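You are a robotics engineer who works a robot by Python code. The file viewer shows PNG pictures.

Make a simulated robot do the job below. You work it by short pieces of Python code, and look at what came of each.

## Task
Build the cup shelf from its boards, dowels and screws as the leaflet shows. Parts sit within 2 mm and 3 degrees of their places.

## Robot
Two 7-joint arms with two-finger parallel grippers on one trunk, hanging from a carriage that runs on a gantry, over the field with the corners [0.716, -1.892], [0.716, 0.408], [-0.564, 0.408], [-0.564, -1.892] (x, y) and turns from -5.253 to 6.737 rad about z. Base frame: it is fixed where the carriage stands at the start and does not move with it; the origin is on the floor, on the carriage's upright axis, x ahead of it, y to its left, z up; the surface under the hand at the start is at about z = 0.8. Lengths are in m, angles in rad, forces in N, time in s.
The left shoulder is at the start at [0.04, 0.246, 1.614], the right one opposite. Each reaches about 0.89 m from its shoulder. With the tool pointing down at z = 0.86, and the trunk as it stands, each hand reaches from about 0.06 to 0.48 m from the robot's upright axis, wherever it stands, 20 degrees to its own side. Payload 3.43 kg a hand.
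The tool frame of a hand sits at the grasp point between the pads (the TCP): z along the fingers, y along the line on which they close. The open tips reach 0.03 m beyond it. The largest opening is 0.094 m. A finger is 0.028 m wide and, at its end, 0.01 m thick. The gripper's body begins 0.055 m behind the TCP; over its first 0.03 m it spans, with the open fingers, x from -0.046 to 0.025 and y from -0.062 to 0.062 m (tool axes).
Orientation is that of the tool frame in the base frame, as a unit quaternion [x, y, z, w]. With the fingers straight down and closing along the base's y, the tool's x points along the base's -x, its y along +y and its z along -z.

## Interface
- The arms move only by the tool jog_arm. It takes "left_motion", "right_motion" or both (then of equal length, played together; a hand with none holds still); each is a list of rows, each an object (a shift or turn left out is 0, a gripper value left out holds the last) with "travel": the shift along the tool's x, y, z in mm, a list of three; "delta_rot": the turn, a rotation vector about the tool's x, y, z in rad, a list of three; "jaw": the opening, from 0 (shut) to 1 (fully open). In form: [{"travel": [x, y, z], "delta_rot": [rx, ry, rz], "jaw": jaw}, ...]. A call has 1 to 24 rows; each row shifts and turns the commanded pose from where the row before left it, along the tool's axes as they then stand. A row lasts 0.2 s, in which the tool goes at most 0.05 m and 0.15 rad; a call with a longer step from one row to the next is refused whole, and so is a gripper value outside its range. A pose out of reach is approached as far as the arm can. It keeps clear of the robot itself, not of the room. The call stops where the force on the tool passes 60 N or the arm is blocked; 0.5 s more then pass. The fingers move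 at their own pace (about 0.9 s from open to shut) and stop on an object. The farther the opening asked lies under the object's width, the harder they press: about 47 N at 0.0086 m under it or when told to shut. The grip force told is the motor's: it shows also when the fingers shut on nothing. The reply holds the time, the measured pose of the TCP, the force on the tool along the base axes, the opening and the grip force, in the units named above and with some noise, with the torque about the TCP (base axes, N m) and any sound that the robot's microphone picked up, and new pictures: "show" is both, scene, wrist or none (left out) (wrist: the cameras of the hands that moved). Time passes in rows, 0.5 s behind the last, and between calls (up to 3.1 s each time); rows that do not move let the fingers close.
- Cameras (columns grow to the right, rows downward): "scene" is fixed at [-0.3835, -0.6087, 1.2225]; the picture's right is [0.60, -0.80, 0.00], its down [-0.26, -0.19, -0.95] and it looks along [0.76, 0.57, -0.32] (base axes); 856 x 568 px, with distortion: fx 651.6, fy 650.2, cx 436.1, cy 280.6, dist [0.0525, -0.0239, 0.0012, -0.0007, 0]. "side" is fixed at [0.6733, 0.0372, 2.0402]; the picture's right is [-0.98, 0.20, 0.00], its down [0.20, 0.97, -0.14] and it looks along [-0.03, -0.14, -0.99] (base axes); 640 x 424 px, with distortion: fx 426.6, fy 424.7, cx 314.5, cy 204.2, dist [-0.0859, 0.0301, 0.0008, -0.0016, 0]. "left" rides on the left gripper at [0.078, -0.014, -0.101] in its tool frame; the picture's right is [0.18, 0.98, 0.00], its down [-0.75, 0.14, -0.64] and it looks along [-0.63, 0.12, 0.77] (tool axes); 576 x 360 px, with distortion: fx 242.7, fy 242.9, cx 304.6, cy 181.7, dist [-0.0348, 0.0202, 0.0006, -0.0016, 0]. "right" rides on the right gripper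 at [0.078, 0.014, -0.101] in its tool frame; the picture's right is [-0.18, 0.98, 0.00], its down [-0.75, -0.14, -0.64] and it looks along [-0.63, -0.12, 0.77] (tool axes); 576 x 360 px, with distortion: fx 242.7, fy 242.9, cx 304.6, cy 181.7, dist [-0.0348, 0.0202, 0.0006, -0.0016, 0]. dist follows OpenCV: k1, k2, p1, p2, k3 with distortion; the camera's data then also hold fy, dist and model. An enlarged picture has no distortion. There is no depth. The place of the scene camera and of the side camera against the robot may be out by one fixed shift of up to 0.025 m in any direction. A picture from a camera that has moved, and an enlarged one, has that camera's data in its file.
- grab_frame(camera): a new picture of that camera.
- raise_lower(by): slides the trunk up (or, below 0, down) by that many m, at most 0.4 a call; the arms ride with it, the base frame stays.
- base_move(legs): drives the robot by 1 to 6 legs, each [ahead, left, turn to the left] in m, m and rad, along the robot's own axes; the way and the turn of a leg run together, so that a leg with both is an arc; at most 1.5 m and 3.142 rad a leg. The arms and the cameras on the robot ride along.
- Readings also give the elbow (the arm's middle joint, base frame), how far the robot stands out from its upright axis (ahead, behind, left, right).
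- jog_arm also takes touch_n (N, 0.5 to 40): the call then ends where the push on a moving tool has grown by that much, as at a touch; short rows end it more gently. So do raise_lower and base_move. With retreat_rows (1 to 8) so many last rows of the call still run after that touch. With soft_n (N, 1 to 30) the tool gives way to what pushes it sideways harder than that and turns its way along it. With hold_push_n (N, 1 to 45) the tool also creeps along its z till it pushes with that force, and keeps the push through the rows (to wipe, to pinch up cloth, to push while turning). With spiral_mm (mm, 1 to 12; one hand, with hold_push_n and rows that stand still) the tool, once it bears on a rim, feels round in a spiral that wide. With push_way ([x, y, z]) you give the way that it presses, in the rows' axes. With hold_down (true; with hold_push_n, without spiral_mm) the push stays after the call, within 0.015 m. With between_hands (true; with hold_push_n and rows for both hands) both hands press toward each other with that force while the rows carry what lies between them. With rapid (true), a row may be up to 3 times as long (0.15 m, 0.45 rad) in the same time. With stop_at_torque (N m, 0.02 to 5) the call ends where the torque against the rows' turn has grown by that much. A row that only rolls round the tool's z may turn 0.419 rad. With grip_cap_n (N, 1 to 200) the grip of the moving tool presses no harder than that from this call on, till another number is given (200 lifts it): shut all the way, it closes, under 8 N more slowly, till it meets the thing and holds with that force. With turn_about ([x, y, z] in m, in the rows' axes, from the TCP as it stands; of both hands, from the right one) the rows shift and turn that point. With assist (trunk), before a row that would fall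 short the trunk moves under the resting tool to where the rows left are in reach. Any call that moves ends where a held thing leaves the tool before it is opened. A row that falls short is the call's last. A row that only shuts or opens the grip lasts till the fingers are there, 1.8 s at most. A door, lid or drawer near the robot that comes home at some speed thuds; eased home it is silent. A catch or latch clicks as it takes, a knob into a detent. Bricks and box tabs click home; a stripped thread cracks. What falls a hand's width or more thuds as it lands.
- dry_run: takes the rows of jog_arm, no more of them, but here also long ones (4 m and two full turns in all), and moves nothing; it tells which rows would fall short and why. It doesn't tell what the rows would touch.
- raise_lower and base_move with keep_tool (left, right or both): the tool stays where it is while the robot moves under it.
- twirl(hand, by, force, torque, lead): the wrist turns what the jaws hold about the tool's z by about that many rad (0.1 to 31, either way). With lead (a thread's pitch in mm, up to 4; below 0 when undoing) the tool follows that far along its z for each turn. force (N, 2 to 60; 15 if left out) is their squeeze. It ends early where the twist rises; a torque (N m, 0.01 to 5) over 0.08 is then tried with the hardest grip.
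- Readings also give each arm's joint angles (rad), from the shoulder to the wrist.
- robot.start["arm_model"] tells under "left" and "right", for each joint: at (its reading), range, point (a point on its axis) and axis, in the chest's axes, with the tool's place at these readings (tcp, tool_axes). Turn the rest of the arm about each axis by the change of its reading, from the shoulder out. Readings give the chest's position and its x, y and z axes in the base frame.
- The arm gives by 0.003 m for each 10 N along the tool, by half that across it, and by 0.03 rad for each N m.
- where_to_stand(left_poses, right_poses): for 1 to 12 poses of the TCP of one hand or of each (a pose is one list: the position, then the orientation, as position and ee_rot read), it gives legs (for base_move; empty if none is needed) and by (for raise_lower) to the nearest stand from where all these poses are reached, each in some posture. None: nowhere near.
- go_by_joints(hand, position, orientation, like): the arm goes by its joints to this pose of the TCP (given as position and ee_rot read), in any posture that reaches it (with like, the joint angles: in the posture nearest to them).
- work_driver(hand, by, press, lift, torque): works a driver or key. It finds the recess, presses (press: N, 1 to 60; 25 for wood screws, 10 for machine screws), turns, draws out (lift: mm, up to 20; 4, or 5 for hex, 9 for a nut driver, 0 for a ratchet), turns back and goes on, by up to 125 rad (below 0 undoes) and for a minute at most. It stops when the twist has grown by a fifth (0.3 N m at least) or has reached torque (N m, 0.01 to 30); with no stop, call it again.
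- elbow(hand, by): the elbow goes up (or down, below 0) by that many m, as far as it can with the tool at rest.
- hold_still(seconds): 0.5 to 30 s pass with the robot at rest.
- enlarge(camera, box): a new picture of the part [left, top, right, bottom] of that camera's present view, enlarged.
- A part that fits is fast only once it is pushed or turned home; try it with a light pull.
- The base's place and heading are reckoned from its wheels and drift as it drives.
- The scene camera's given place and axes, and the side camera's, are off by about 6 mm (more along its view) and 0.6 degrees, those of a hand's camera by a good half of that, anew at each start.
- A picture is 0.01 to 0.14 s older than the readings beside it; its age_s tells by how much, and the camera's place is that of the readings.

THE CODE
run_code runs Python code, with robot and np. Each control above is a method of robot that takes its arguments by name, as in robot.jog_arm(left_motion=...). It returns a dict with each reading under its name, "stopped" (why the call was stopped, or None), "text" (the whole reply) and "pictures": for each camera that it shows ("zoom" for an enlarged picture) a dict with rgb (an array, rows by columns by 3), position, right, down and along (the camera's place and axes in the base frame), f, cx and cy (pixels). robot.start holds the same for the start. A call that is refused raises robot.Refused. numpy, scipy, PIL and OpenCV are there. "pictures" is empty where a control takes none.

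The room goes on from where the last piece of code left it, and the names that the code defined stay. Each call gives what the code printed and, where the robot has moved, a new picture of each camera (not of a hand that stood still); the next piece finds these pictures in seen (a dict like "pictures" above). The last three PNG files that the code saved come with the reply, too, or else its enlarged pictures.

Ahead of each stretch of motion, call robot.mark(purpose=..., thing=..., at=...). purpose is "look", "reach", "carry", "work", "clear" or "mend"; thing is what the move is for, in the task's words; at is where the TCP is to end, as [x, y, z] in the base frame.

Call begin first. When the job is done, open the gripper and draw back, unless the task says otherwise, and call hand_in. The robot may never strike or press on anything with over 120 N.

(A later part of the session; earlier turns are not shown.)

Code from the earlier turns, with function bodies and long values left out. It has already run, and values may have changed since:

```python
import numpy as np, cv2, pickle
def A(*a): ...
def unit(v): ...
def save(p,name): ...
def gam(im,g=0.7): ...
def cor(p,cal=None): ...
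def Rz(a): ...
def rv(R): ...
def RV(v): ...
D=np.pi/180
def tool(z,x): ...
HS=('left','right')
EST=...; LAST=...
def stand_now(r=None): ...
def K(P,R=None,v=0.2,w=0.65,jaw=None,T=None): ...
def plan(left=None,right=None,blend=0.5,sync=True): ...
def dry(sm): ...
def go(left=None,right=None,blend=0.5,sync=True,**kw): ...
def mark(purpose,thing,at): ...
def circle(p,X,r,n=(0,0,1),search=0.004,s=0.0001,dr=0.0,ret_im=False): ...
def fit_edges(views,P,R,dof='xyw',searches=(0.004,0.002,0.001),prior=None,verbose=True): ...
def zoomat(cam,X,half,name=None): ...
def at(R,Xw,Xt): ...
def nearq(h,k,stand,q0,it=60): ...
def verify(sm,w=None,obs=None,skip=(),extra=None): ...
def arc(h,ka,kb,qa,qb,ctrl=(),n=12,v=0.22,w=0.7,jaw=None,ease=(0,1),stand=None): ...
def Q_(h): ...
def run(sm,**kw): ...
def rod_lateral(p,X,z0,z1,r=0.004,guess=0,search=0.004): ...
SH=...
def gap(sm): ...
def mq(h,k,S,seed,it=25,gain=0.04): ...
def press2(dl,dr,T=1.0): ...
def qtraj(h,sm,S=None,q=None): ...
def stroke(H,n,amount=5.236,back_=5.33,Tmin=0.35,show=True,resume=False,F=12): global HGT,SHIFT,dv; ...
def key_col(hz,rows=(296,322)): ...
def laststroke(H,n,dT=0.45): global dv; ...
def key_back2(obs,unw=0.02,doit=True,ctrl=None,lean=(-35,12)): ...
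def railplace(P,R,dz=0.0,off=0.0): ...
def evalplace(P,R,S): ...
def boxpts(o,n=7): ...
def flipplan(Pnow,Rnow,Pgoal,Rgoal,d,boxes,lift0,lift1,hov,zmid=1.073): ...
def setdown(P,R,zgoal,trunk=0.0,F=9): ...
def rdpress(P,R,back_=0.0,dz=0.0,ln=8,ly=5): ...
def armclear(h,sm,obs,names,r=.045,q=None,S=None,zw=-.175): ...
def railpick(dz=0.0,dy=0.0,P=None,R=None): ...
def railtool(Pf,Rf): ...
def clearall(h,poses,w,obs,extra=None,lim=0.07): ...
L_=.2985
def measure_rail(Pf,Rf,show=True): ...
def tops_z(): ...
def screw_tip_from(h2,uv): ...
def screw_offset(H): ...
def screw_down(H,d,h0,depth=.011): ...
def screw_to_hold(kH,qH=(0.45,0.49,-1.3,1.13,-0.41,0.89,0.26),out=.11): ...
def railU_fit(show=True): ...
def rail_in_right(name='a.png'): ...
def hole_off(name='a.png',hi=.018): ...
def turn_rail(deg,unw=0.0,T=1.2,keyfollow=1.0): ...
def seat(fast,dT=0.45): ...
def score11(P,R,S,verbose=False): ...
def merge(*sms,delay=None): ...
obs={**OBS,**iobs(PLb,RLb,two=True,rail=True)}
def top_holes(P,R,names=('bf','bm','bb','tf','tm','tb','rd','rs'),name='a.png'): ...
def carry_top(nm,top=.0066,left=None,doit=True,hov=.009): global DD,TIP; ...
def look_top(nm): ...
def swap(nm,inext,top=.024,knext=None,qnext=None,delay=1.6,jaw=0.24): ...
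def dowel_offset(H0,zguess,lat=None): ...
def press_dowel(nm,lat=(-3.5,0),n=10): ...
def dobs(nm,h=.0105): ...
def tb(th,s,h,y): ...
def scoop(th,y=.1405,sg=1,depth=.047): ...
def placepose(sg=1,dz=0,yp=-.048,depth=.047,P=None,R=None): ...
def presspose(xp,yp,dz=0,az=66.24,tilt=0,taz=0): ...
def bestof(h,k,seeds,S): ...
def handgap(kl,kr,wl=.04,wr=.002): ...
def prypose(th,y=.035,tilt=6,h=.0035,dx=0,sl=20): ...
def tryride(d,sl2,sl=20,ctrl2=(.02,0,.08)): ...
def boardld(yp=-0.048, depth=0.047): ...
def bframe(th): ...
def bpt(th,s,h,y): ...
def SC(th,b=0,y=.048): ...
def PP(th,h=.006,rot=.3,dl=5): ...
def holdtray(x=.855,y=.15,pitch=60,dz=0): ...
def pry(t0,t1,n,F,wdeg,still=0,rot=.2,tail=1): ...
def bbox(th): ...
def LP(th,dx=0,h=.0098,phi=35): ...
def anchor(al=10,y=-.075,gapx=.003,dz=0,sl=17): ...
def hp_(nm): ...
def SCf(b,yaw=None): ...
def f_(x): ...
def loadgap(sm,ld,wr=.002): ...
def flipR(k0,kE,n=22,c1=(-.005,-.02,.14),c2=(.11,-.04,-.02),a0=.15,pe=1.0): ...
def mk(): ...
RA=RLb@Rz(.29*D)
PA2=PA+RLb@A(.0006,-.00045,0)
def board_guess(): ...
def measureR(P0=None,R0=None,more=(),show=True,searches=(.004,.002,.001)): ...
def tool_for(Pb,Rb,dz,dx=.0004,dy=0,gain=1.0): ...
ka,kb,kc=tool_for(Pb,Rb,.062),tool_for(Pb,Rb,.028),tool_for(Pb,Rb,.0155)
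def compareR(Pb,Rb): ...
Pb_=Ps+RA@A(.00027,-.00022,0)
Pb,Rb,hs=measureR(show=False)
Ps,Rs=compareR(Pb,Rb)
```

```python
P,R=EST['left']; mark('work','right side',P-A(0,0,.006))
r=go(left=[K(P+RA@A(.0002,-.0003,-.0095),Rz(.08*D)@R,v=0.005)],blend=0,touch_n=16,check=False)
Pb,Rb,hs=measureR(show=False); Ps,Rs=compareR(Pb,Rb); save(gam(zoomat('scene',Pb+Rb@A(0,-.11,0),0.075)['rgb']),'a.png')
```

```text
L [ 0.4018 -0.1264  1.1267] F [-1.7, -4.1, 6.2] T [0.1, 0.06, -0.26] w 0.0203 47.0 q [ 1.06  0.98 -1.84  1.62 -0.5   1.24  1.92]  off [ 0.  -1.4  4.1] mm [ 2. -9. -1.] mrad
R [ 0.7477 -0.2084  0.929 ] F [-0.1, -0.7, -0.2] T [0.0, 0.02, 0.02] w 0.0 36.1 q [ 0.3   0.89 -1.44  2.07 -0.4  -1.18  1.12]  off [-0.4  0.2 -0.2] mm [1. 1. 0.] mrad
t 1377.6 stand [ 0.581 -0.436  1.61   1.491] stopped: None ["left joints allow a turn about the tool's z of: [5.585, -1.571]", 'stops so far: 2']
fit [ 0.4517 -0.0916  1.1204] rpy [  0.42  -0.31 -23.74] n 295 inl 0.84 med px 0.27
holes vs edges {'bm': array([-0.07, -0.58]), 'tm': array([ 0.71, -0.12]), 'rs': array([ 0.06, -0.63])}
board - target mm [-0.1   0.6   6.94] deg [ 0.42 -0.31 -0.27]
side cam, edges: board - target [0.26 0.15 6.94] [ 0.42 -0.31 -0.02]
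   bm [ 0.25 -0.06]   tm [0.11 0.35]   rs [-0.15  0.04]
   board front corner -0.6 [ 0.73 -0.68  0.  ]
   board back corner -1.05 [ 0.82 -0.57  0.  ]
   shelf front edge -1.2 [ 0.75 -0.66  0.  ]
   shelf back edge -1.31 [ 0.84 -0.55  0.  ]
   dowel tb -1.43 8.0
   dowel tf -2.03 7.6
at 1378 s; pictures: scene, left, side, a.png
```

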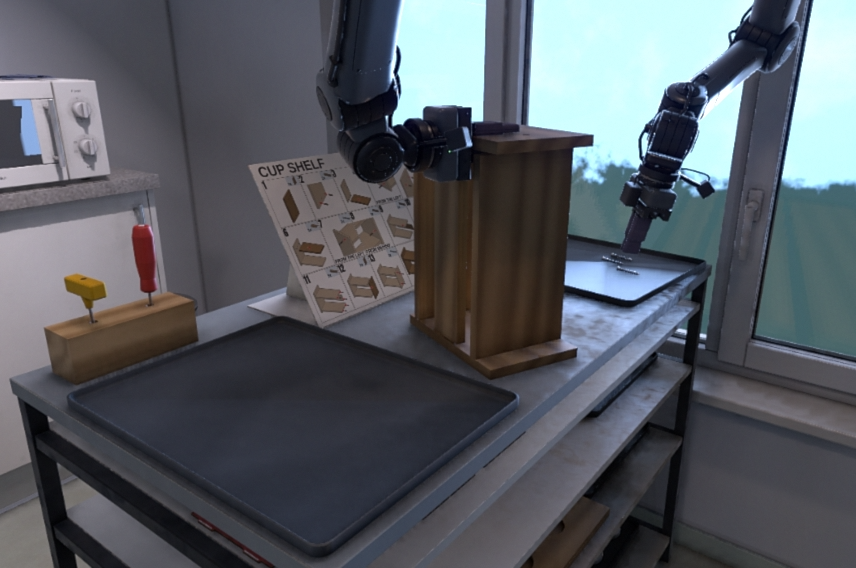

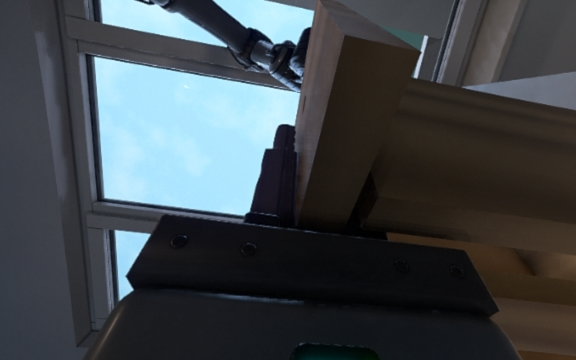

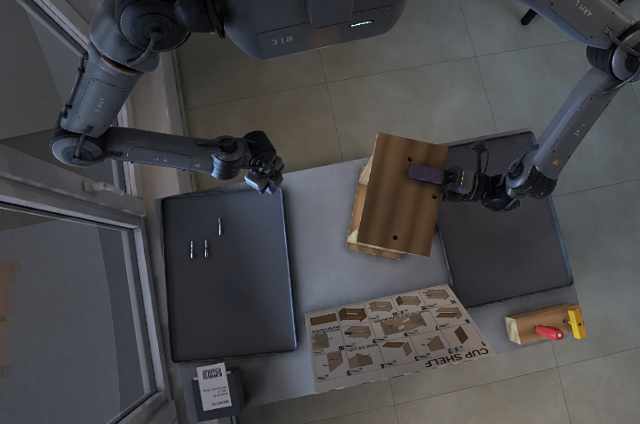

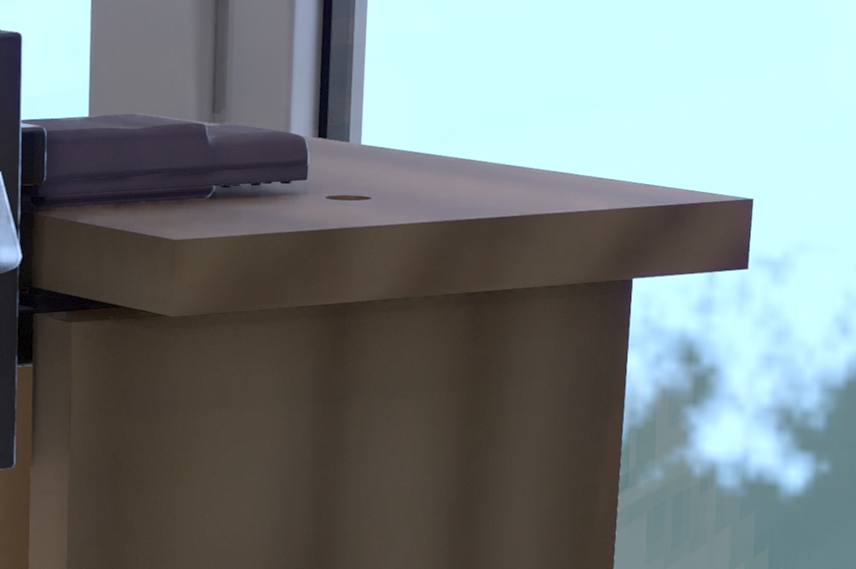

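```python
def presspose(xp,yp,dz=0,az=0,tilt=0,taz=0):
    """angles in the assembly's axes; the fingers lean toward taz"""
    R=RA@RV(A(np.sin(taz*D),-np.cos(taz*D),0)*tilt*D)@tool(A(0,0,-1.),A(np.cos(az*D),np.sin(az*D),0))
    tips=np.array([(a*.014,b*.010,.03) for a in (-1,1) for b in (-1,1)]); z=(tips@R.T)[:,2]; c=tips[z<z.min()+1e-3].mean(0)
    return at(R,PA2+RA@A(xp,yp,.016+dz),c)
S0=np.array([stand_now()])
for lp,rp in (((-.062,-.015),(.035,.043)),((-.06,0.0),(.033,.028))):
  for lt,rt,azr in ((0,15,90),(6,15,90),(6,20,90),(6,15,60),(6,15,120)):
    kl_=presspose(*lp,az=90,tilt=lt,taz=0); kr_=presspose(*rp,az=azr,tilt=rt,taz=180)
    ml,ql_=mq('left',kl_,S0,(1.7,.6,-2,2.1,-1.2,0,-.6)); mr,qr_=mq('right',kr_,S0,(1.1,.3,-1.2,1.7,-1.2,-.5,0))
    print(lp,lt,rt,azr,ml.round(2),np.round(ql_[0],2),mr.round(2),np.round(qr_[0],2),handgap(kl_,kr_,.002,.002))
```

```text
(-0.062, -0.015) 0 15 90 [0.21] [ 1.71  0.7  -1.98  2.2  -1.25 -0.09 -0.56] [0.22] [ 1.46  0.18 -1.69  1.88 -1.25 -0.28  0.54] 0.009
(-0.062, -0.015) 6 15 90 [0.25] [ 1.66  0.78 -1.91  2.19 -1.22 -0.05 -0.64] [0.22] [ 1.46  0.18 -1.69  1.88 -1.25 -0.28  0.54] 0.008
(-0.062, -0.015) 6 20 90 [0.25] [ 1.66  0.78 -1.91  2.19 -1.22 -0.05 -0.64] [0.21] [ 1.36  0.25 -1.6   1.94 -1.25 -0.4   0.47] 0.012
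(-0.062, -0.015) 6 15 60 [0.25] [ 1.66  0.78 -1.91  2.19 -1.22 -0.05 -0.64] [0.2] [ 1.46  0.15 -1.68  1.88 -1.26 -0.29  1.07] 0.009
(-0.062, -0.015) 6 15 120 [0.25] [ 1.66  0.78 -1.91  2.19 -1.22 -0.05 -0.64] [0.21] [ 1.45  0.18 -1.67  1.85 -1.26 -0.28 -0.02] 0.009
(-0.06, 0.0) 0 15 90 [0.22] [ 1.71  0.67 -1.97  2.15 -1.25 -0.07 -0.58] [0.22] [ 1.47  0.15 -1.7   1.9  -1.25 -0.29  0.58] 0.005
(-0.06, 0.0) 6 15 90 [0.25] [ 1.66  0.74 -1.91  2.14 -1.21 -0.03 -0.65] [0.22] [ 1.47  0.15 -1.7   1.9  -1.25 -0.29  0.58] 0.003
(-0.06, 0.0) 6 20 90 [0.25] [ 1.66  0.74 -1.91  2.14 -1.21 -0.03 -0.65] [0.21] [ 1.36  0.22 -1.61  1.96 -1.26 -0.41  0.52] 0.005
(-0.06, 0.0) 6 15 60 [0.25] [ 1.66  0.74 -1.91  2.14 -1.21 -0.03 -0.65] [0.21] [ 1.47  0.12 -1.69  1.89 -1.26 -0.29  1.12] 0.003
(-0.06, 0.0) 6 15 120 [0.25] [ 1.66  0.74 -1.91  2.14 -1.21 -0.03 -0.65] [0.21] [ 1.47  0.15 -1.69  1.87 -1.25 -0.28  0.03] 0.003
at 1378 s; pictures: none, as the robot has not moved
```

```python
for lp,rp in (((-.058,-.04),(.031,.068)),((-.055,-.05),(.028,.078)),((-.064,-.04),(.037,.068))):
  for lt,rt,azr in ((0,10,90),(5,12,90),(5,15,90)):
    kl_=presspose(*lp,az=90,tilt=lt,taz=20); kr_=presspose(*rp,az=azr,tilt=rt,taz=180)
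    ml,ql_=mq('left',kl_,S0,(1.7,.6,-2,2.1,-1.2,0,-.6)); mr,qr_=mq('right',kr_,S0,(1.1,.3,-1.2,1.7,-1.2,-.5,0))
    print(lp,lt,rt,azr,ml.round(2),np.round(ql_[0],2),mr.round(2),np.round(qr_[0],2),handgap(kl_,kr_,.002,.002))
```

```text
(-0.058, -0.04) 0 10 90 [0.21] [ 1.71  0.74 -1.98  2.28 -1.26 -0.12 -0.52] [0.21] [ 1.53  0.13 -1.73  1.76 -1.26 -0.16  0.49] 0.037
(-0.058, -0.04) 5 12 90 [0.22] [ 1.66  0.82 -1.92  2.3  -1.23 -0.13 -0.58] [0.21] [ 1.5   0.16 -1.71  1.79 -1.26 -0.2   0.48] 0.042
(-0.058, -0.04) 5 15 90 [0.22] [ 1.66  0.82 -1.92  2.3  -1.23 -0.13 -0.58] [0.21] [ 1.44  0.21 -1.65  1.83 -1.26 -0.27  0.45] 0.044
(-0.055, -0.05) 0 10 90 [0.2] [ 1.71  0.75 -1.99  2.32 -1.26 -0.14 -0.5 ] [0.2] [ 1.52  0.13 -1.73  1.73 -1.26 -0.15  0.45] 0.035
(-0.055, -0.05) 5 12 90 [0.18] [ 1.65  0.83 -1.93  2.33 -1.23 -0.14 -0.56] [0.21] [ 1.49  0.17 -1.69  1.76 -1.26 -0.2   0.44] 0.043
(-0.055, -0.05) 5 15 90 [0.18] [ 1.65  0.83 -1.93  2.33 -1.23 -0.14 -0.56] [0.2] [ 1.43  0.21 -1.64  1.8  -1.26 -0.26  0.41] 0.048
(-0.064, -0.04) 0 10 90 [0.2] [ 1.71  0.76 -1.98  2.28 -1.26 -0.12 -0.54] [0.21] [ 1.53  0.15 -1.73  1.78 -1.26 -0.16  0.49] 0.046
(-0.064, -0.04) 5 12 90 [0.22] [ 1.66  0.83 -1.92  2.29 -1.23 -0.12 -0.6 ] [0.21] [ 1.5   0.18 -1.71  1.81 -1.26 -0.2   0.48] 0.048
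(-0.064, -0.04) 5 15 90 [0.22] [ 1.66  0.83 -1.92  2.29 -1.23 -0.12 -0.6 ] [0.21] [ 1.44  0.22 -1.66  1.85 -1.26 -0.27  0.45] 0.051
at 1378 s; pictures: none, as the robot has not moved
```

```python
LPp,RPp=(-.058,-.038),(.031,.066)
kPL=lambda dz:presspose(*LPp,dz=dz,az=-90,tilt=4,taz=20); kPR=lambda dz:presspose(*RPp,dz=dz,az=90,tilt=12,taz=180)
P,R=EST['left']; F=np.array(LAST['left_wrist_force']); EST['left']=(P-A(0,0,.004),R)
mark('clear','right side',P-R[:,2]*.092)
r=go(left=[K(P,R,T=0.4),K(None,None,T=0.6,jaw=0.42)],blend=0,check=False)
Pe,Re=EST['left']; print('TCP in assembly',RA.T@(Pe-PA2)*1e3,np.degrees(rv(Re@placepose(1,R=RA)[1].T)))
for k in [k for k in obs if k.startswith('dw')]: obs.pop(k)
def asm_obs(gap=0.):
    obs['sideL']=(PA2-A(0,0,L_+.008),RA,A(.08,.125,.008)); obs['sideR']=(PA2+A(0,0,.008+gap),RA,A(.08,.125,.008))
    for nm,c,h in (('shelfB',A(0,.0995,-L_/2),A(.08,.008,L_/2)),('shelfT',A(0,-.0785,-L_/2),A(.08,.008,L_/2)),('railI',A(-.068,.01,-L_/2),A(.008,.035,L_/2))): obs[nm]=(PA2+RA@c,RA,h)
asm_obs(.007)
k0=EST['left']; kb=(k0[0]-RA[:,0]*.094,k0[1]); kh=kPL(.007+.022); kd=kPL(.007+.006)
qb,e,m=nearq('left',kb,stand_now(),Q_('left')); qh,e,m=nearq('left',kh,stand_now(),(1.66,.82,-1.92,2.3,-1.23,-.13,2.56)); print(np.round(qb,2),np.round(qh,2))
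kl=[K(kb,v=0.1)]+arc('left',kb,kh,qb,qh,ctrl=[kb[0]-RA[:,0]*.005+A(0,0,.06),kh[0]-RA[:,0]*.025+A(0,0,.02)],w=0.65,n=12,jaw=0.0)+[K(kd,v=0.05)]
k0=EST['right']; khR=kPR(.007+.025); kdR=kPR(.007+.006); qh,e,m=nearq('right',khR,stand_now(),(1.5,.16,-1.71,1.79,-1.26,-.2,.48))
kr=arc('right',k0,khR,Q_('right'),qh,ctrl=[k0[0]+A(0,.06,.17),khR[0]+A(.13,-.03,.03)],w=0.6,n=14)+[K(kdR,v=0.05)]
sm=plan(left=kl,right=kr,sync=False); verify(sm,obs=obs,w={'left':.04,'right':.002}); print(gap(sm))
print(clearall('left',sm['left'][0][5:-2],.02,obs),clearall('right',sm['right'][0][:-3],.002,obs),armclear('right',sm,obs,['window','sideR']))
for h in HS: print(np.round(qtraj(h,sm)[0],2))
print(dry(sm))
```

```text
L [ 0.4016 -0.1247  1.1295] F [0.4, -0.3, -0.2] T [0.04, 0.03, 0.02] w 0.0394 0.0 q [ 1.06  0.98 -1.84  1.63 -0.5   1.24  1.92]  off [-0.2  1.7  2.8] mm [-3. 10. -1.] mrad
R [ 0.7477 -0.2084  0.929 ] F [0.2, 0.4, 0.5] T [-0.01, -0.02, 0.0] w 0.0 36.4 q [ 0.3   0.89 -1.43  2.07 -0.4  -1.18  1.12]  off [0.1 0.  0.1] mm [0. 1. 0.] mrad
t 1378.9 stand [ 0.581 -0.436  1.61   1.491] stopped: None ["left joints allow a turn about the tool's z of: [5.585, -1.571]", 'stops so far: 2']
TCP in assembly [-32.8159 -49.7298  16.    ] [-0.0211  0.18   -0.1373]
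[ 1.23  0.94 -2.04  1.37 -0.71  1.51  1.67] [ 1.83  0.78 -2.01  2.33 -1.19 -0.03  2.63]
left 23 rows; margin 0.19 at 19 q end [ 1.92  0.71 -2.19  2.32 -1.04 -0.05  2.63] elbow z min 1.38
     [(0.0044, 'tips', 'sideR', 21), (0.0065, 'tips', 'shelfT', 4), (0.0067, 'fingers', 'shelfT', 0), (0.0107, 'fingers', 'railI', 0)]
right 23 rows; margin 0.11 at 17 q end [ 1.54  0.16 -1.71  1.81 -1.25 -0.17  0.51] elbow z min 1.27
     [(0.0058, 'tips', 'sideR', 22), (0.031, 'tips', 'shelfB', 22), (0.0341, 'fingers', 'sideR', 22), (0.0582, 'fingers', 'shelfB', 22)]
(0.037, 22)
{'shelfT': (0.012, 0), 'railI': (0.018, 0), 'sideR': (0.007, 15)} {'shelfB': (0.045, 19), 'sideR': (0.021, 19)} (0.021, 'window', 6)
[0.72 0.7  0.66 0.61 0.55 0.48 0.4  0.33 0.29 0.28 0.29 0.3  0.32 0.34 0.36 0.37 0.33 0.25 0.21 0.19 0.19 0.19 0.19]
[0.42 0.37 0.31 0.25 0.2  0.16 0.14 0.13 0.12 0.13 0.14 0.16 0.2  0.24 0.19 0.15 0.13 0.11 0.11 0.13 0.16 0.2  0.21]
every row is in reach
at 1379 s; pictures: scene, left, side
```

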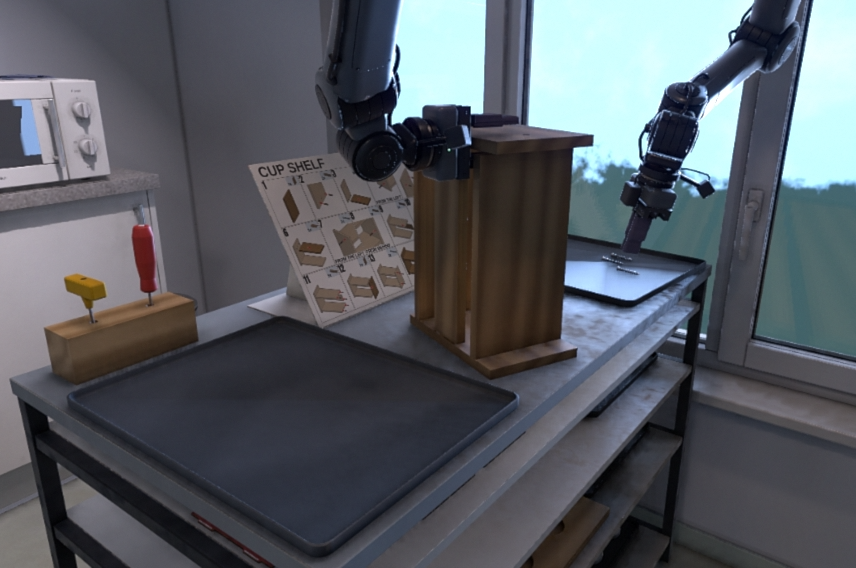

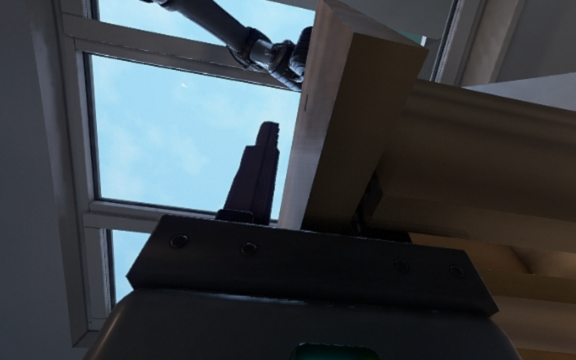

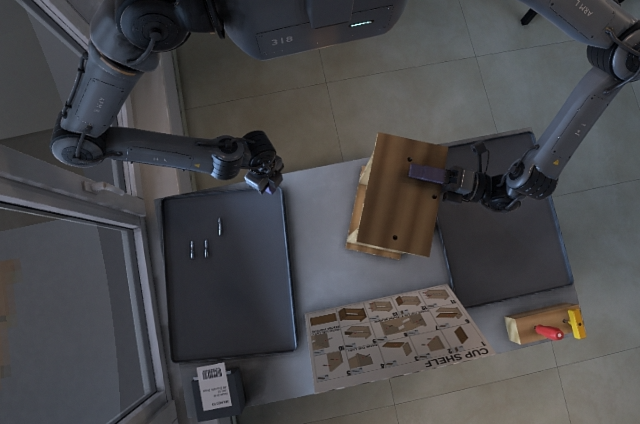

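```python
k0=EST['left']; kb=(k0[0]-RA[:,0]*.094+RA[:,1]*.002,k0[1]); qb,e,m=nearq('left',kb,stand_now(),Q_('left')); qhL,e,m=nearq('left',kh,stand_now(),(1.66,.82,-1.92,2.3,-1.23,-.13,2.56))
kl=[K(None,None,T=0.4),K(kb,v=0.1)]+arc('left',kb,kh,qb,qhL,ctrl=[kb[0]-RA[:,0]*.008+A(0,0,.065),kh[0]-RA[:,0]*.03+A(0,0,.02)],w=0.65,n=12,jaw=0.0)+[K(kd,v=0.05)]
k0=EST['right']
kr=arc('right',k0,khR,Q_('right'),qh,ctrl=[k0[0]+A(-.08,.10,.11),khR[0]+A(.14,-.02,.04)],w=0.6,n=14)+[K(kdR,v=0.05)]
sm=plan(left=kl,right=kr,sync=False); verify(sm,obs=obs,w={'left':.04,'right':.002}); print(gap(sm))
cr=clearall('right',sm['right'][0][:-4],.002,obs); aw=armclear('right',sm,obs,['window','sideR']); print(clearall('left',sm['left'][0][7:-4],.03,obs),cr,aw)
print(np.round(qtraj('right',sm)[0],2),qtraj('right',sm)[2][:,0].max()); d_=dry(sm); print(d_)
if aw[0]>.04 and min(v[0] for v in cr.values())>.015 and 'every' in d_:
    mark('reach','right side',kd[0]); r=run(sm)
    for h,k in (('left',kd),('right',kdR)): print(h,RA.T@(EST[h][0]-k[0])*1e3)
    save(gam(zoomat('scene',PA2+A(0,0,.02),0.13)['rgb']),'a.png')
```

```text
left 24 rows; margin 0.19 at 21 q end [ 1.92  0.71 -2.2   2.32 -1.04 -0.05  2.63] elbow z min 1.38
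     [(0.0044, 'tips', 'sideR', 23), (0.0067, 'fingers', 'shelfT', 0), (0.0067, 'tips', 'shelfT', 0), (0.0077, 'body', 'sideR', 0)]
right 24 rows; margin 0.11 at 17 q end [ 1.55  0.16 -1.72  1.81 -1.24 -0.16  0.51] elbow z min 1.27
     [(0.0058, 'tips', 'sideR', 22), (0.031, 'tips', 'shelfB', 22), (0.0341, 'fingers', 'sideR', 22), (0.0582, 'fingers', 'shelfB', 22)]
(0.037, 23)
{'shelfT': (0.013, 0), 'railI': (0.017, 0), 'sideR': (0.01, 0)} {'shelfB': (0.045, 14), 'sideR': (0.021, 19)} (0.051, 'window', 6)
[0.43 0.4  0.37 0.33 0.3  0.28 0.26 0.25 0.24 0.24 0.25 0.26 0.28 0.26 0.2  0.15 0.13 0.11 0.11 0.13 0.16 0.19 0.21 0.22] 1.0844184166450077
every row is in reach
L [ 0.3895 -0.1089  1.1715] F [0.5, 0.4, 0.3] T [0.02, 0.0, -0.01] w 0.0002 32.9 q [ 1.86  0.74 -2.12  2.32 -1.1  -0.06  2.62]  off [-0.7 -1.1 -1.6] mm [ 3. -1.  2.] mrad
R [ 0.5034 -0.0434  1.1738] F [0.5, -0.6, 0.4] T [-0.03, -0.04, 0.02] w 0.0 35.4 q [ 1.59  0.15 -1.76  1.82 -1.2  -0.13  0.53]  off [ 0.9 -1.6 -0.2] mm [-4.  1. -1.] mrad
t 1384.1 stand [ 0.582 -0.437  1.61   1.49 ] stopped: None ["left joints allow a turn about the tool's z of: [5.585, -0.349]", "right joints allow a turn about the tool's z of: [2.443, -4.014]", 'stops so far: 2']
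left [-0.2198 -1.3329 -1.5824]
right [ 0.7504 -0.5724 -0.1118]
at 1384 s; pictures: scene, right, left, side, a.png
```

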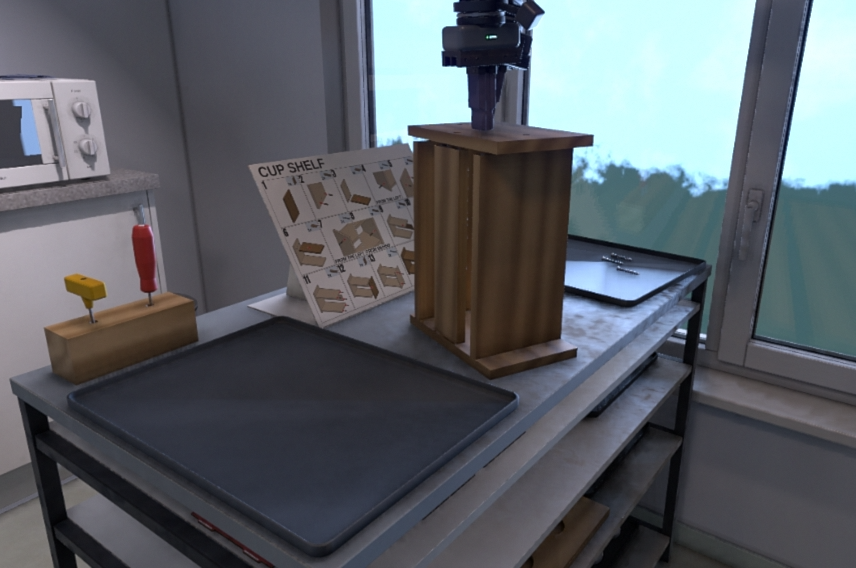

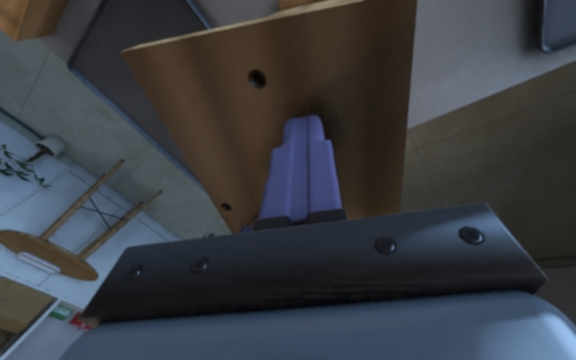

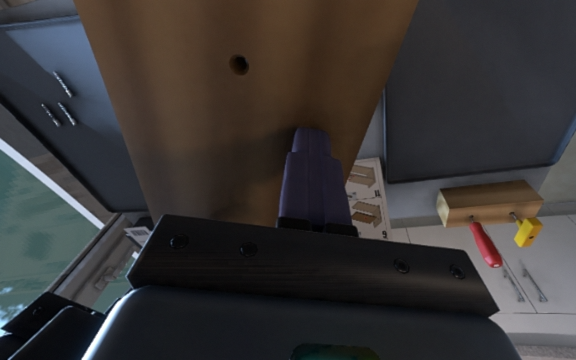

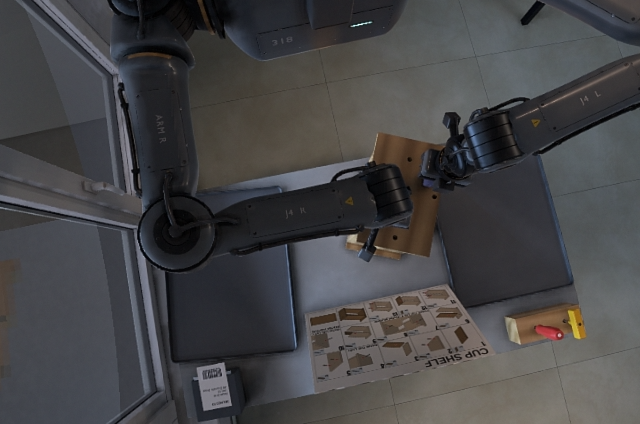

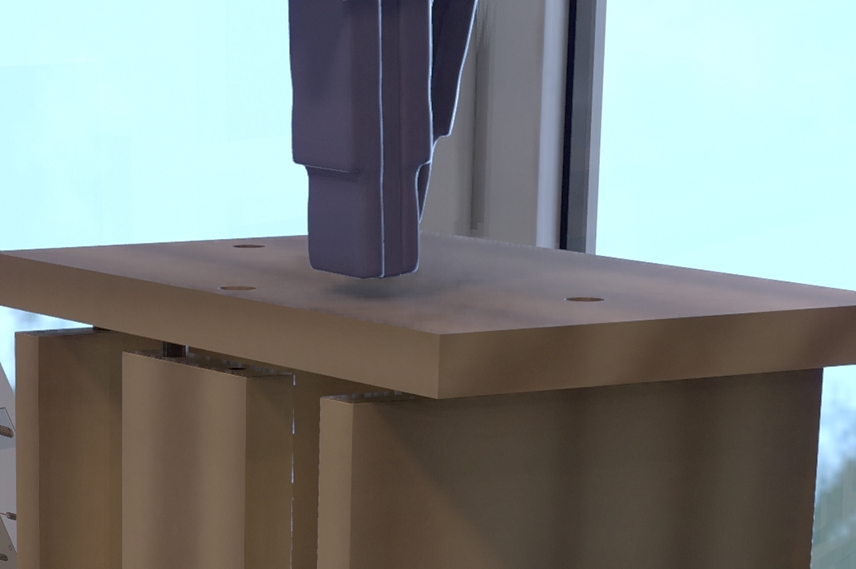

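```python
edgeR=[(A(-.078,-.125,0),A(.078,-.125,0)),(A(-.078,-.125,.016),A(.078,-.125,.016)),(A(-.08,-.123,.016),A(-.08,.12,.016)),(A(-.08,.11,0),A(-.08,.123,0)),(A(-.08,-.123,0),A(-.08,-.09,0))]
def gapR(z0,name='a.png'):
    cz=zoomat('scene',PA2+A(0,0,.01),0.15); P,R=fit_edges([(cz,edgeR)],PA2+A(-.0007,.0009,z0),RA,dof='zuv',searches=(.004,.002,.001),verbose=False)
    print('gaps mm',{nm:round(float((P+R@A(*SH[nm],0)-PA2)[2])*1e3,2) for nm in ('bb','bf','rd','tb','tf')})
    save(gam(zoomat('scene',PA2+RA@A(-.08,.0,.0),0.075)['rgb']),name); return P,R
def forces(r): print({h:np.round(RA.T@np.array(r[h+'_wrist_force']),1) for h in HS},'sum',round(r['left_wrist_force'][2]+r['right_wrist_force'][2],1))
gapR(.007)
CMD={'left':np.zeros(3),'right':np.zeros(3)}
mark('work','right side',kPL(0)[0])
r=press2(A(0,-.0015,-.0155),A(0,-.0015,-.0165),T=1.4); forces(r); gapR(.005)
```

```text
gaps mm {'bb': 7.28, 'bf': 7.65, 'rd': 6.77, 'tb': 6.16, 'tf': 6.52}
L [ 0.3904 -0.1097  1.1627] F [-0.2, -1.2, 22.7] T [-0.27, 0.16, 0.05] w 0.0002 32.8 q [ 1.84  0.74 -2.12  2.31 -1.1  -0.08  2.61]  off [0.9 0.7 6.7] mm [-8.  2.  2.] mrad
R [ 0.505  -0.0435  1.1645] F [1.8, -3.0, 16.9] T [-0.01, -0.12, 0.03] w 0.0 35.8 q [ 1.57  0.15 -1.78  1.81 -1.19 -0.15  0.52]  off [1.6 1.4 7.2] mm [ 1.  0. -1.] mrad
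t 1385.8 stand [ 0.583 -0.436  1.61   1.489] stopped: None ["left joints allow a turn about the tool's z of: [5.585, -0.349]", "right joints allow a turn about the tool's z of: [2.443, -4.014]", 'stops so far: 2']
{'left': array([ 0.3, -1.2, 22.7]), 'right': array([ 2.8, -2. , 16.9])} sum 39.6
gaps mm {'bb': 5.15, 'bf': 5.36, 'rd': 4.77, 'tb': 4.29, 'tf': 4.51}
at 1386 s; pictures: scene, right, left, side, a.png
```

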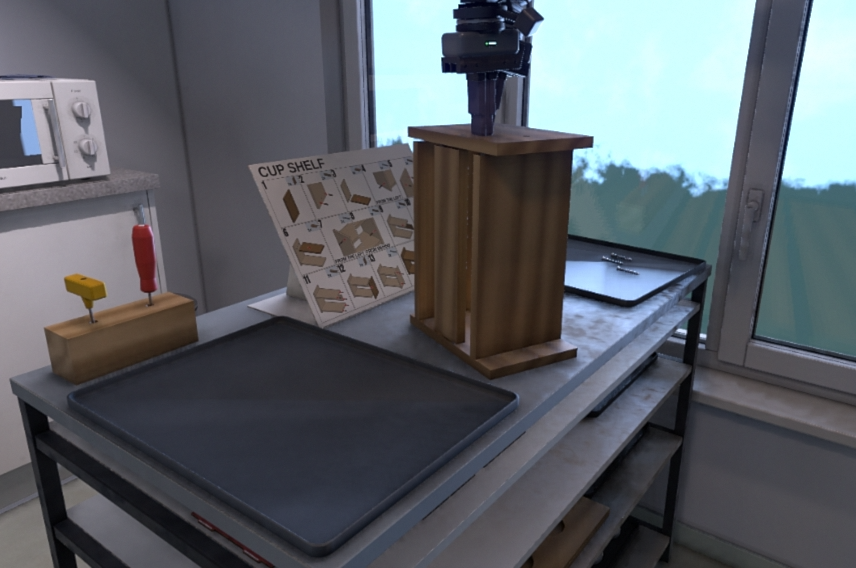

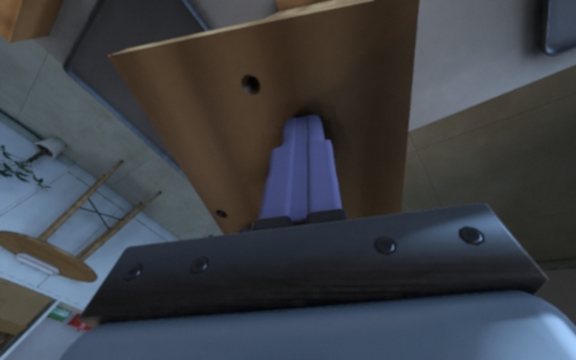

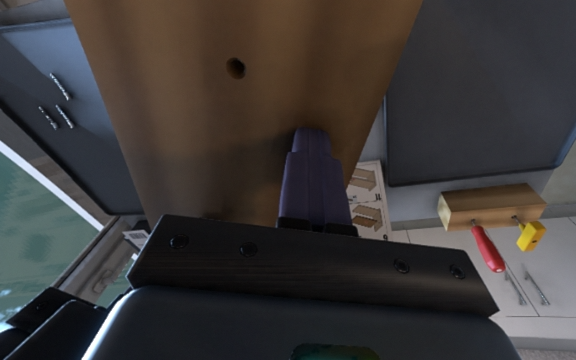

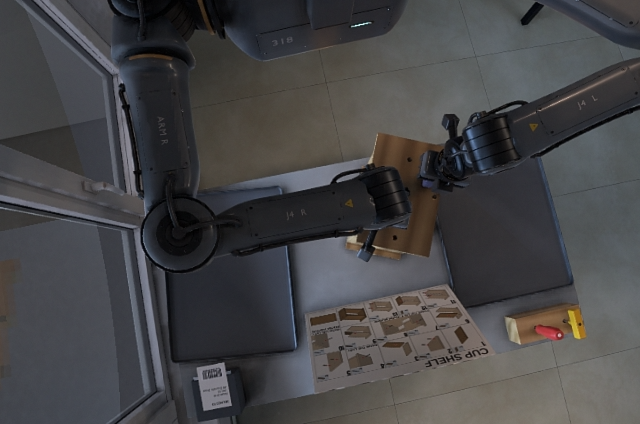

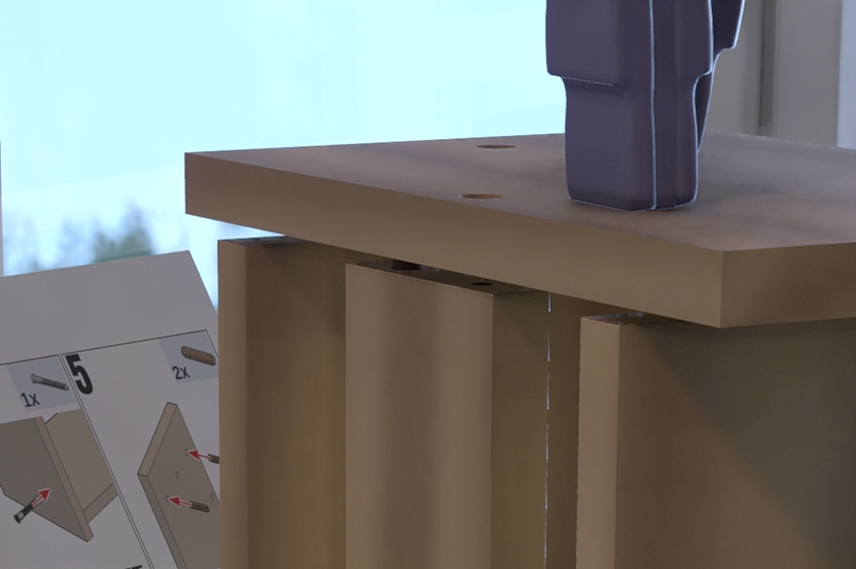

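```python
r=press2(A(0,-.0015,-.0105),A(.0012,-.0028,-.015),T=1.4); forces(r); gapR(.001)
```

```text
L [ 0.3898 -0.1094  1.1602] F [-1.3, -5.8, 40.2] T [-0.58, 0.27, 0.03] w 0.0002 32.8 q [ 1.82  0.73 -2.12  2.3  -1.1  -0.08  2.61]  off [-0.6  1.8  8. ] mm [-5.  1. -3.] mrad
R [ 0.5052 -0.044   1.159 ] F [7.3, -1.9, 42.5] T [-0.1, -0.11, 0.09] w 0.0 36.1 q [ 1.56  0.16 -1.78  1.82 -1.18 -0.18  0.52]  off [-1.   2.3  9.5] mm [7. 7. 1.] mrad
t 1387.5 stand [ 0.582 -0.435  1.61   1.49 ] stopped: None ["left joints allow a turn about the tool's z of: [5.585, -0.349]", "right joints allow a turn about the tool's z of: [2.618, -3.84]", 'stops so far: 2']
{'left': array([ 1.1, -5.8, 40.2]), 'right': array([ 7.5,  1.2, 42.5])} sum 82.7
gaps mm {'bb': 1.25, 'bf': 1.3, 'rd': 1.05, 'tb': 0.78, 'tf': 0.82}
at 1387 s; pictures: scene, right, left, side, a.png
```

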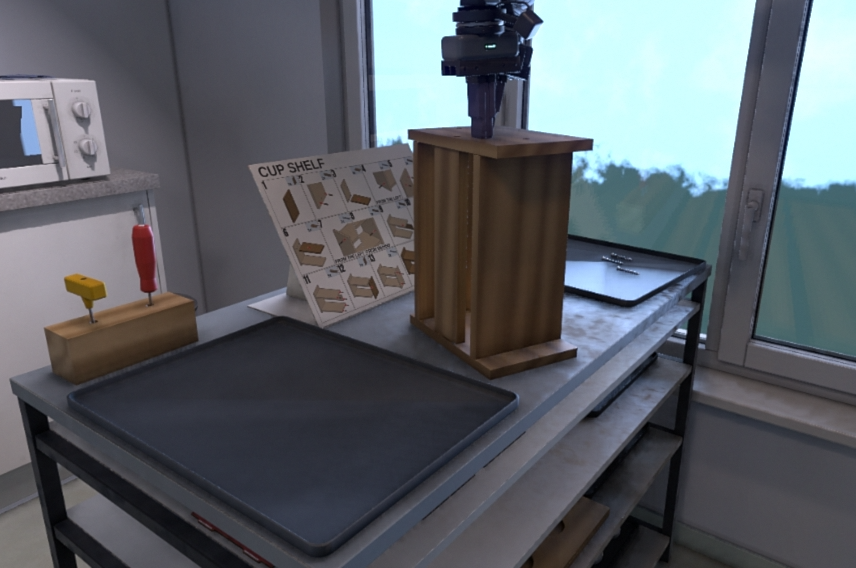

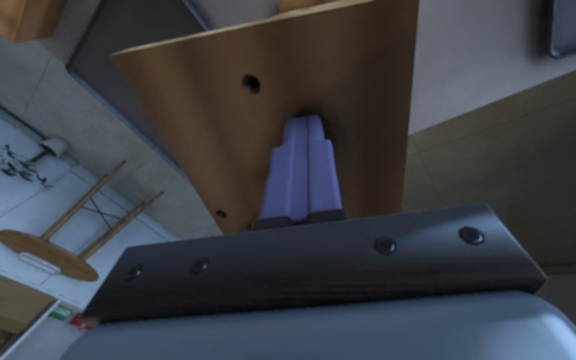

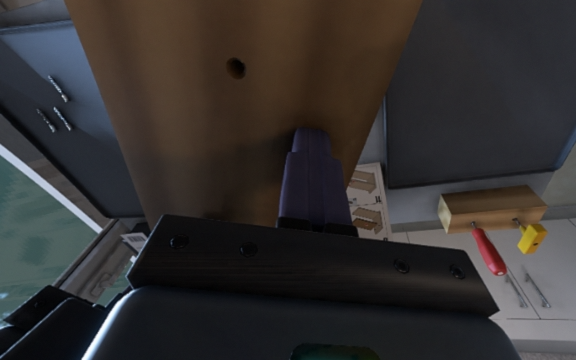

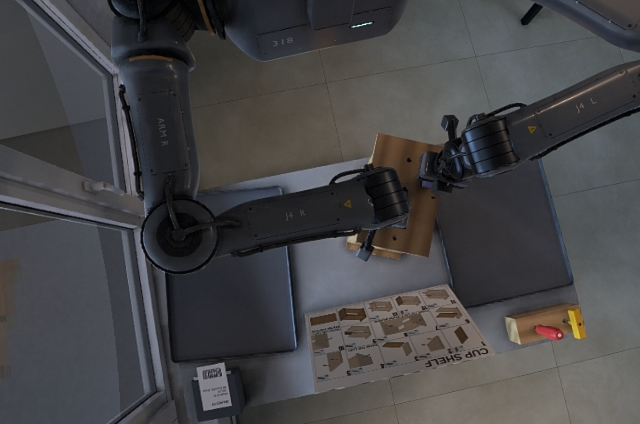

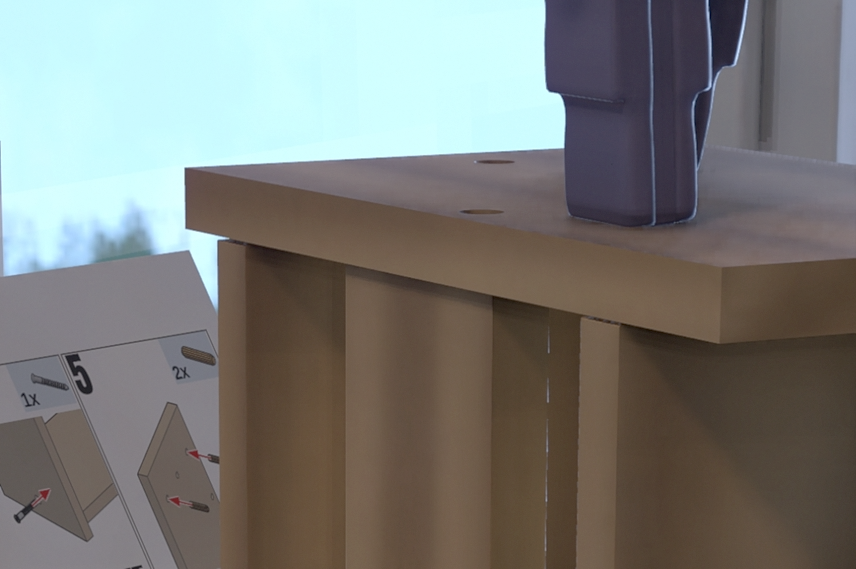

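```python
r=press2(RA@A(0,-.0015,-.0046),RA@A(.002,-.0005,-.0045),T=1.0); forces(r); gapR(.0)
save(np.hstack([gam(zoomat('scene',PA2+RA@A(-.08,y,.0),0.025)['rgb'])[120:450,200:650] for y in (.0995,-.0785)]),'b.png')
```

```text
L [ 0.3897 -0.1094  1.1597] F [-0.5, -5.0, 49.7] T [-0.71, 0.22, 0.01] w 0.0002 32.6 q [ 1.82  0.74 -2.12  2.3  -1.09 -0.08  2.61]  off [0.5 1.4 4.1] mm [0. 0. 0.] mrad
R [ 0.505  -0.0436  1.1584] F [5.4, -2.7, 50.4] T [-0.09, -0.03, -0.01] w 0.0 36.5 q [ 1.56  0.16 -1.78  1.83 -1.17 -0.18  0.52]  off [-1.8  1.7  3.9] mm [ 4.  5. -0.] mrad
t 1388.6 stand [ 0.581 -0.436  1.61   1.491] stopped: None ["left joints allow a turn about the tool's z of: [5.585, -0.349]", "right joints allow a turn about the tool's z of: [2.618, -3.84]", 'stops so far: 2']
{'left': array([ 1.5, -4.8, 49.7]), 'right': array([ 6. , -0.3, 50.4])} sum 100.1
gaps mm {'bb': 0.49, 'bf': 0.59, 'rd': 0.32, 'tb': 0.09, 'tf': 0.18}
at 1389 s; pictures: scene, side, a.png, b.png
```

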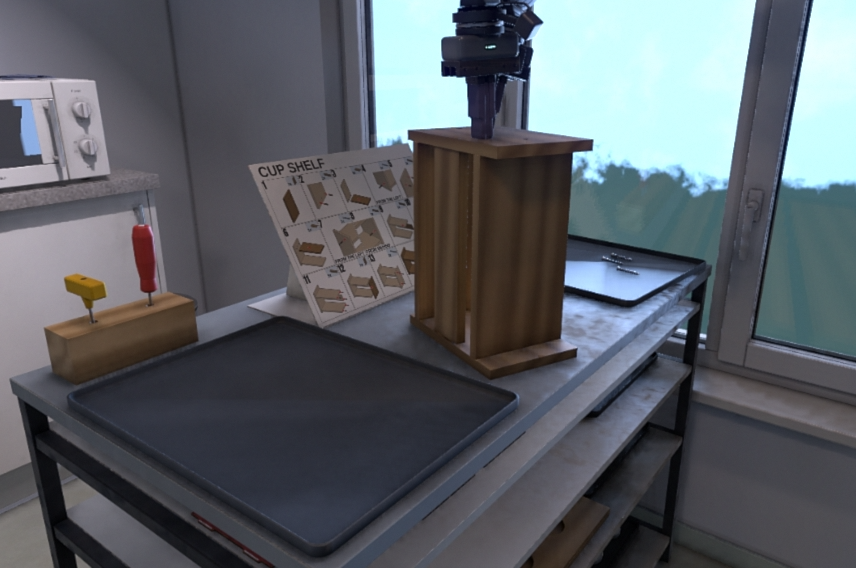

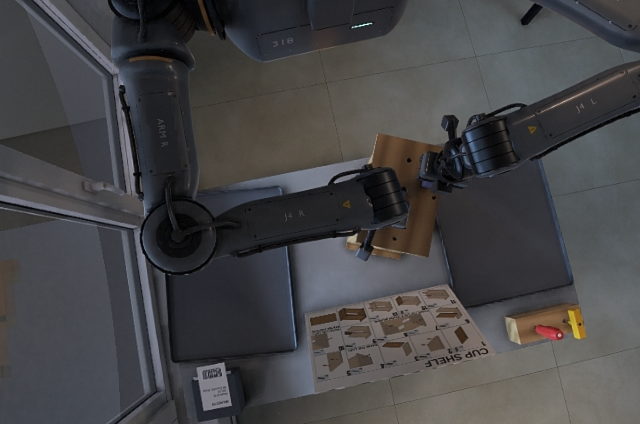

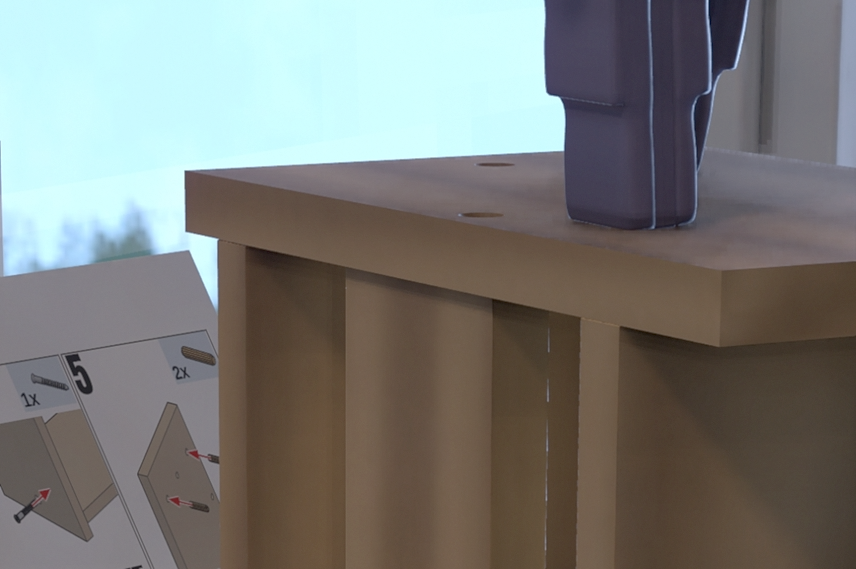

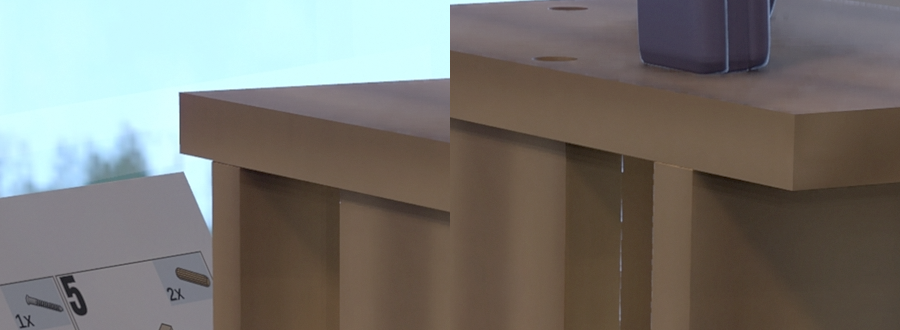

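```python
mark('clear','right side',EST['left'][0]+A(0,0,.018))
r=press2(A(0,.004,.034),A(-.003,.004,.036),T=1.2); forces(r); gapR(.0); asm_obs(0)
c2=zoomat('scene',A(.975,-.1,0.81),0.07); save(cv2.resize(gam(c2['rgb']),None,fx=1.5,fy=1.5),'b.png')
```

```text
L [ 0.3909 -0.1079  1.174 ] F [0.2, -0.7, 0.6] T [0.04, -0.01, -0.01] w 0.0002 33.3 q [ 1.86  0.75 -2.12  2.32 -1.1  -0.06  2.62]  off [  1.2  -2.5 -19.7] mm [14. -3.  3.] mrad
R [ 0.502  -0.0453  1.1748] F [-0.1, -0.7, -0.5] T [0.01, -0.01, -0.01] w 0.0 36.5 q [ 1.59  0.15 -1.77  1.83 -1.19 -0.14  0.54]  off [  0.   -5.7 -19.6] mm [-10. -11.  -1.] mrad
t 1391.0 stand [ 0.582 -0.437  1.61   1.492] stopped: None ["left joints allow a turn about the tool's z of: [5.585, -0.349]", "right joints allow a turn about the tool's z of: [2.443, -4.014]", 'stops so far: 2']
{'left': array([ 0.5, -0.6,  0.6]), 'right': array([ 0.2, -0.7, -0.5])} sum 0.1
gaps mm {'bb': 0.43, 'bf': 0.5, 'rd': 0.28, 'tb': 0.1, 'tf': 0.18}
at 1391 s; pictures: scene, right, left, side, a.png, b.png
```

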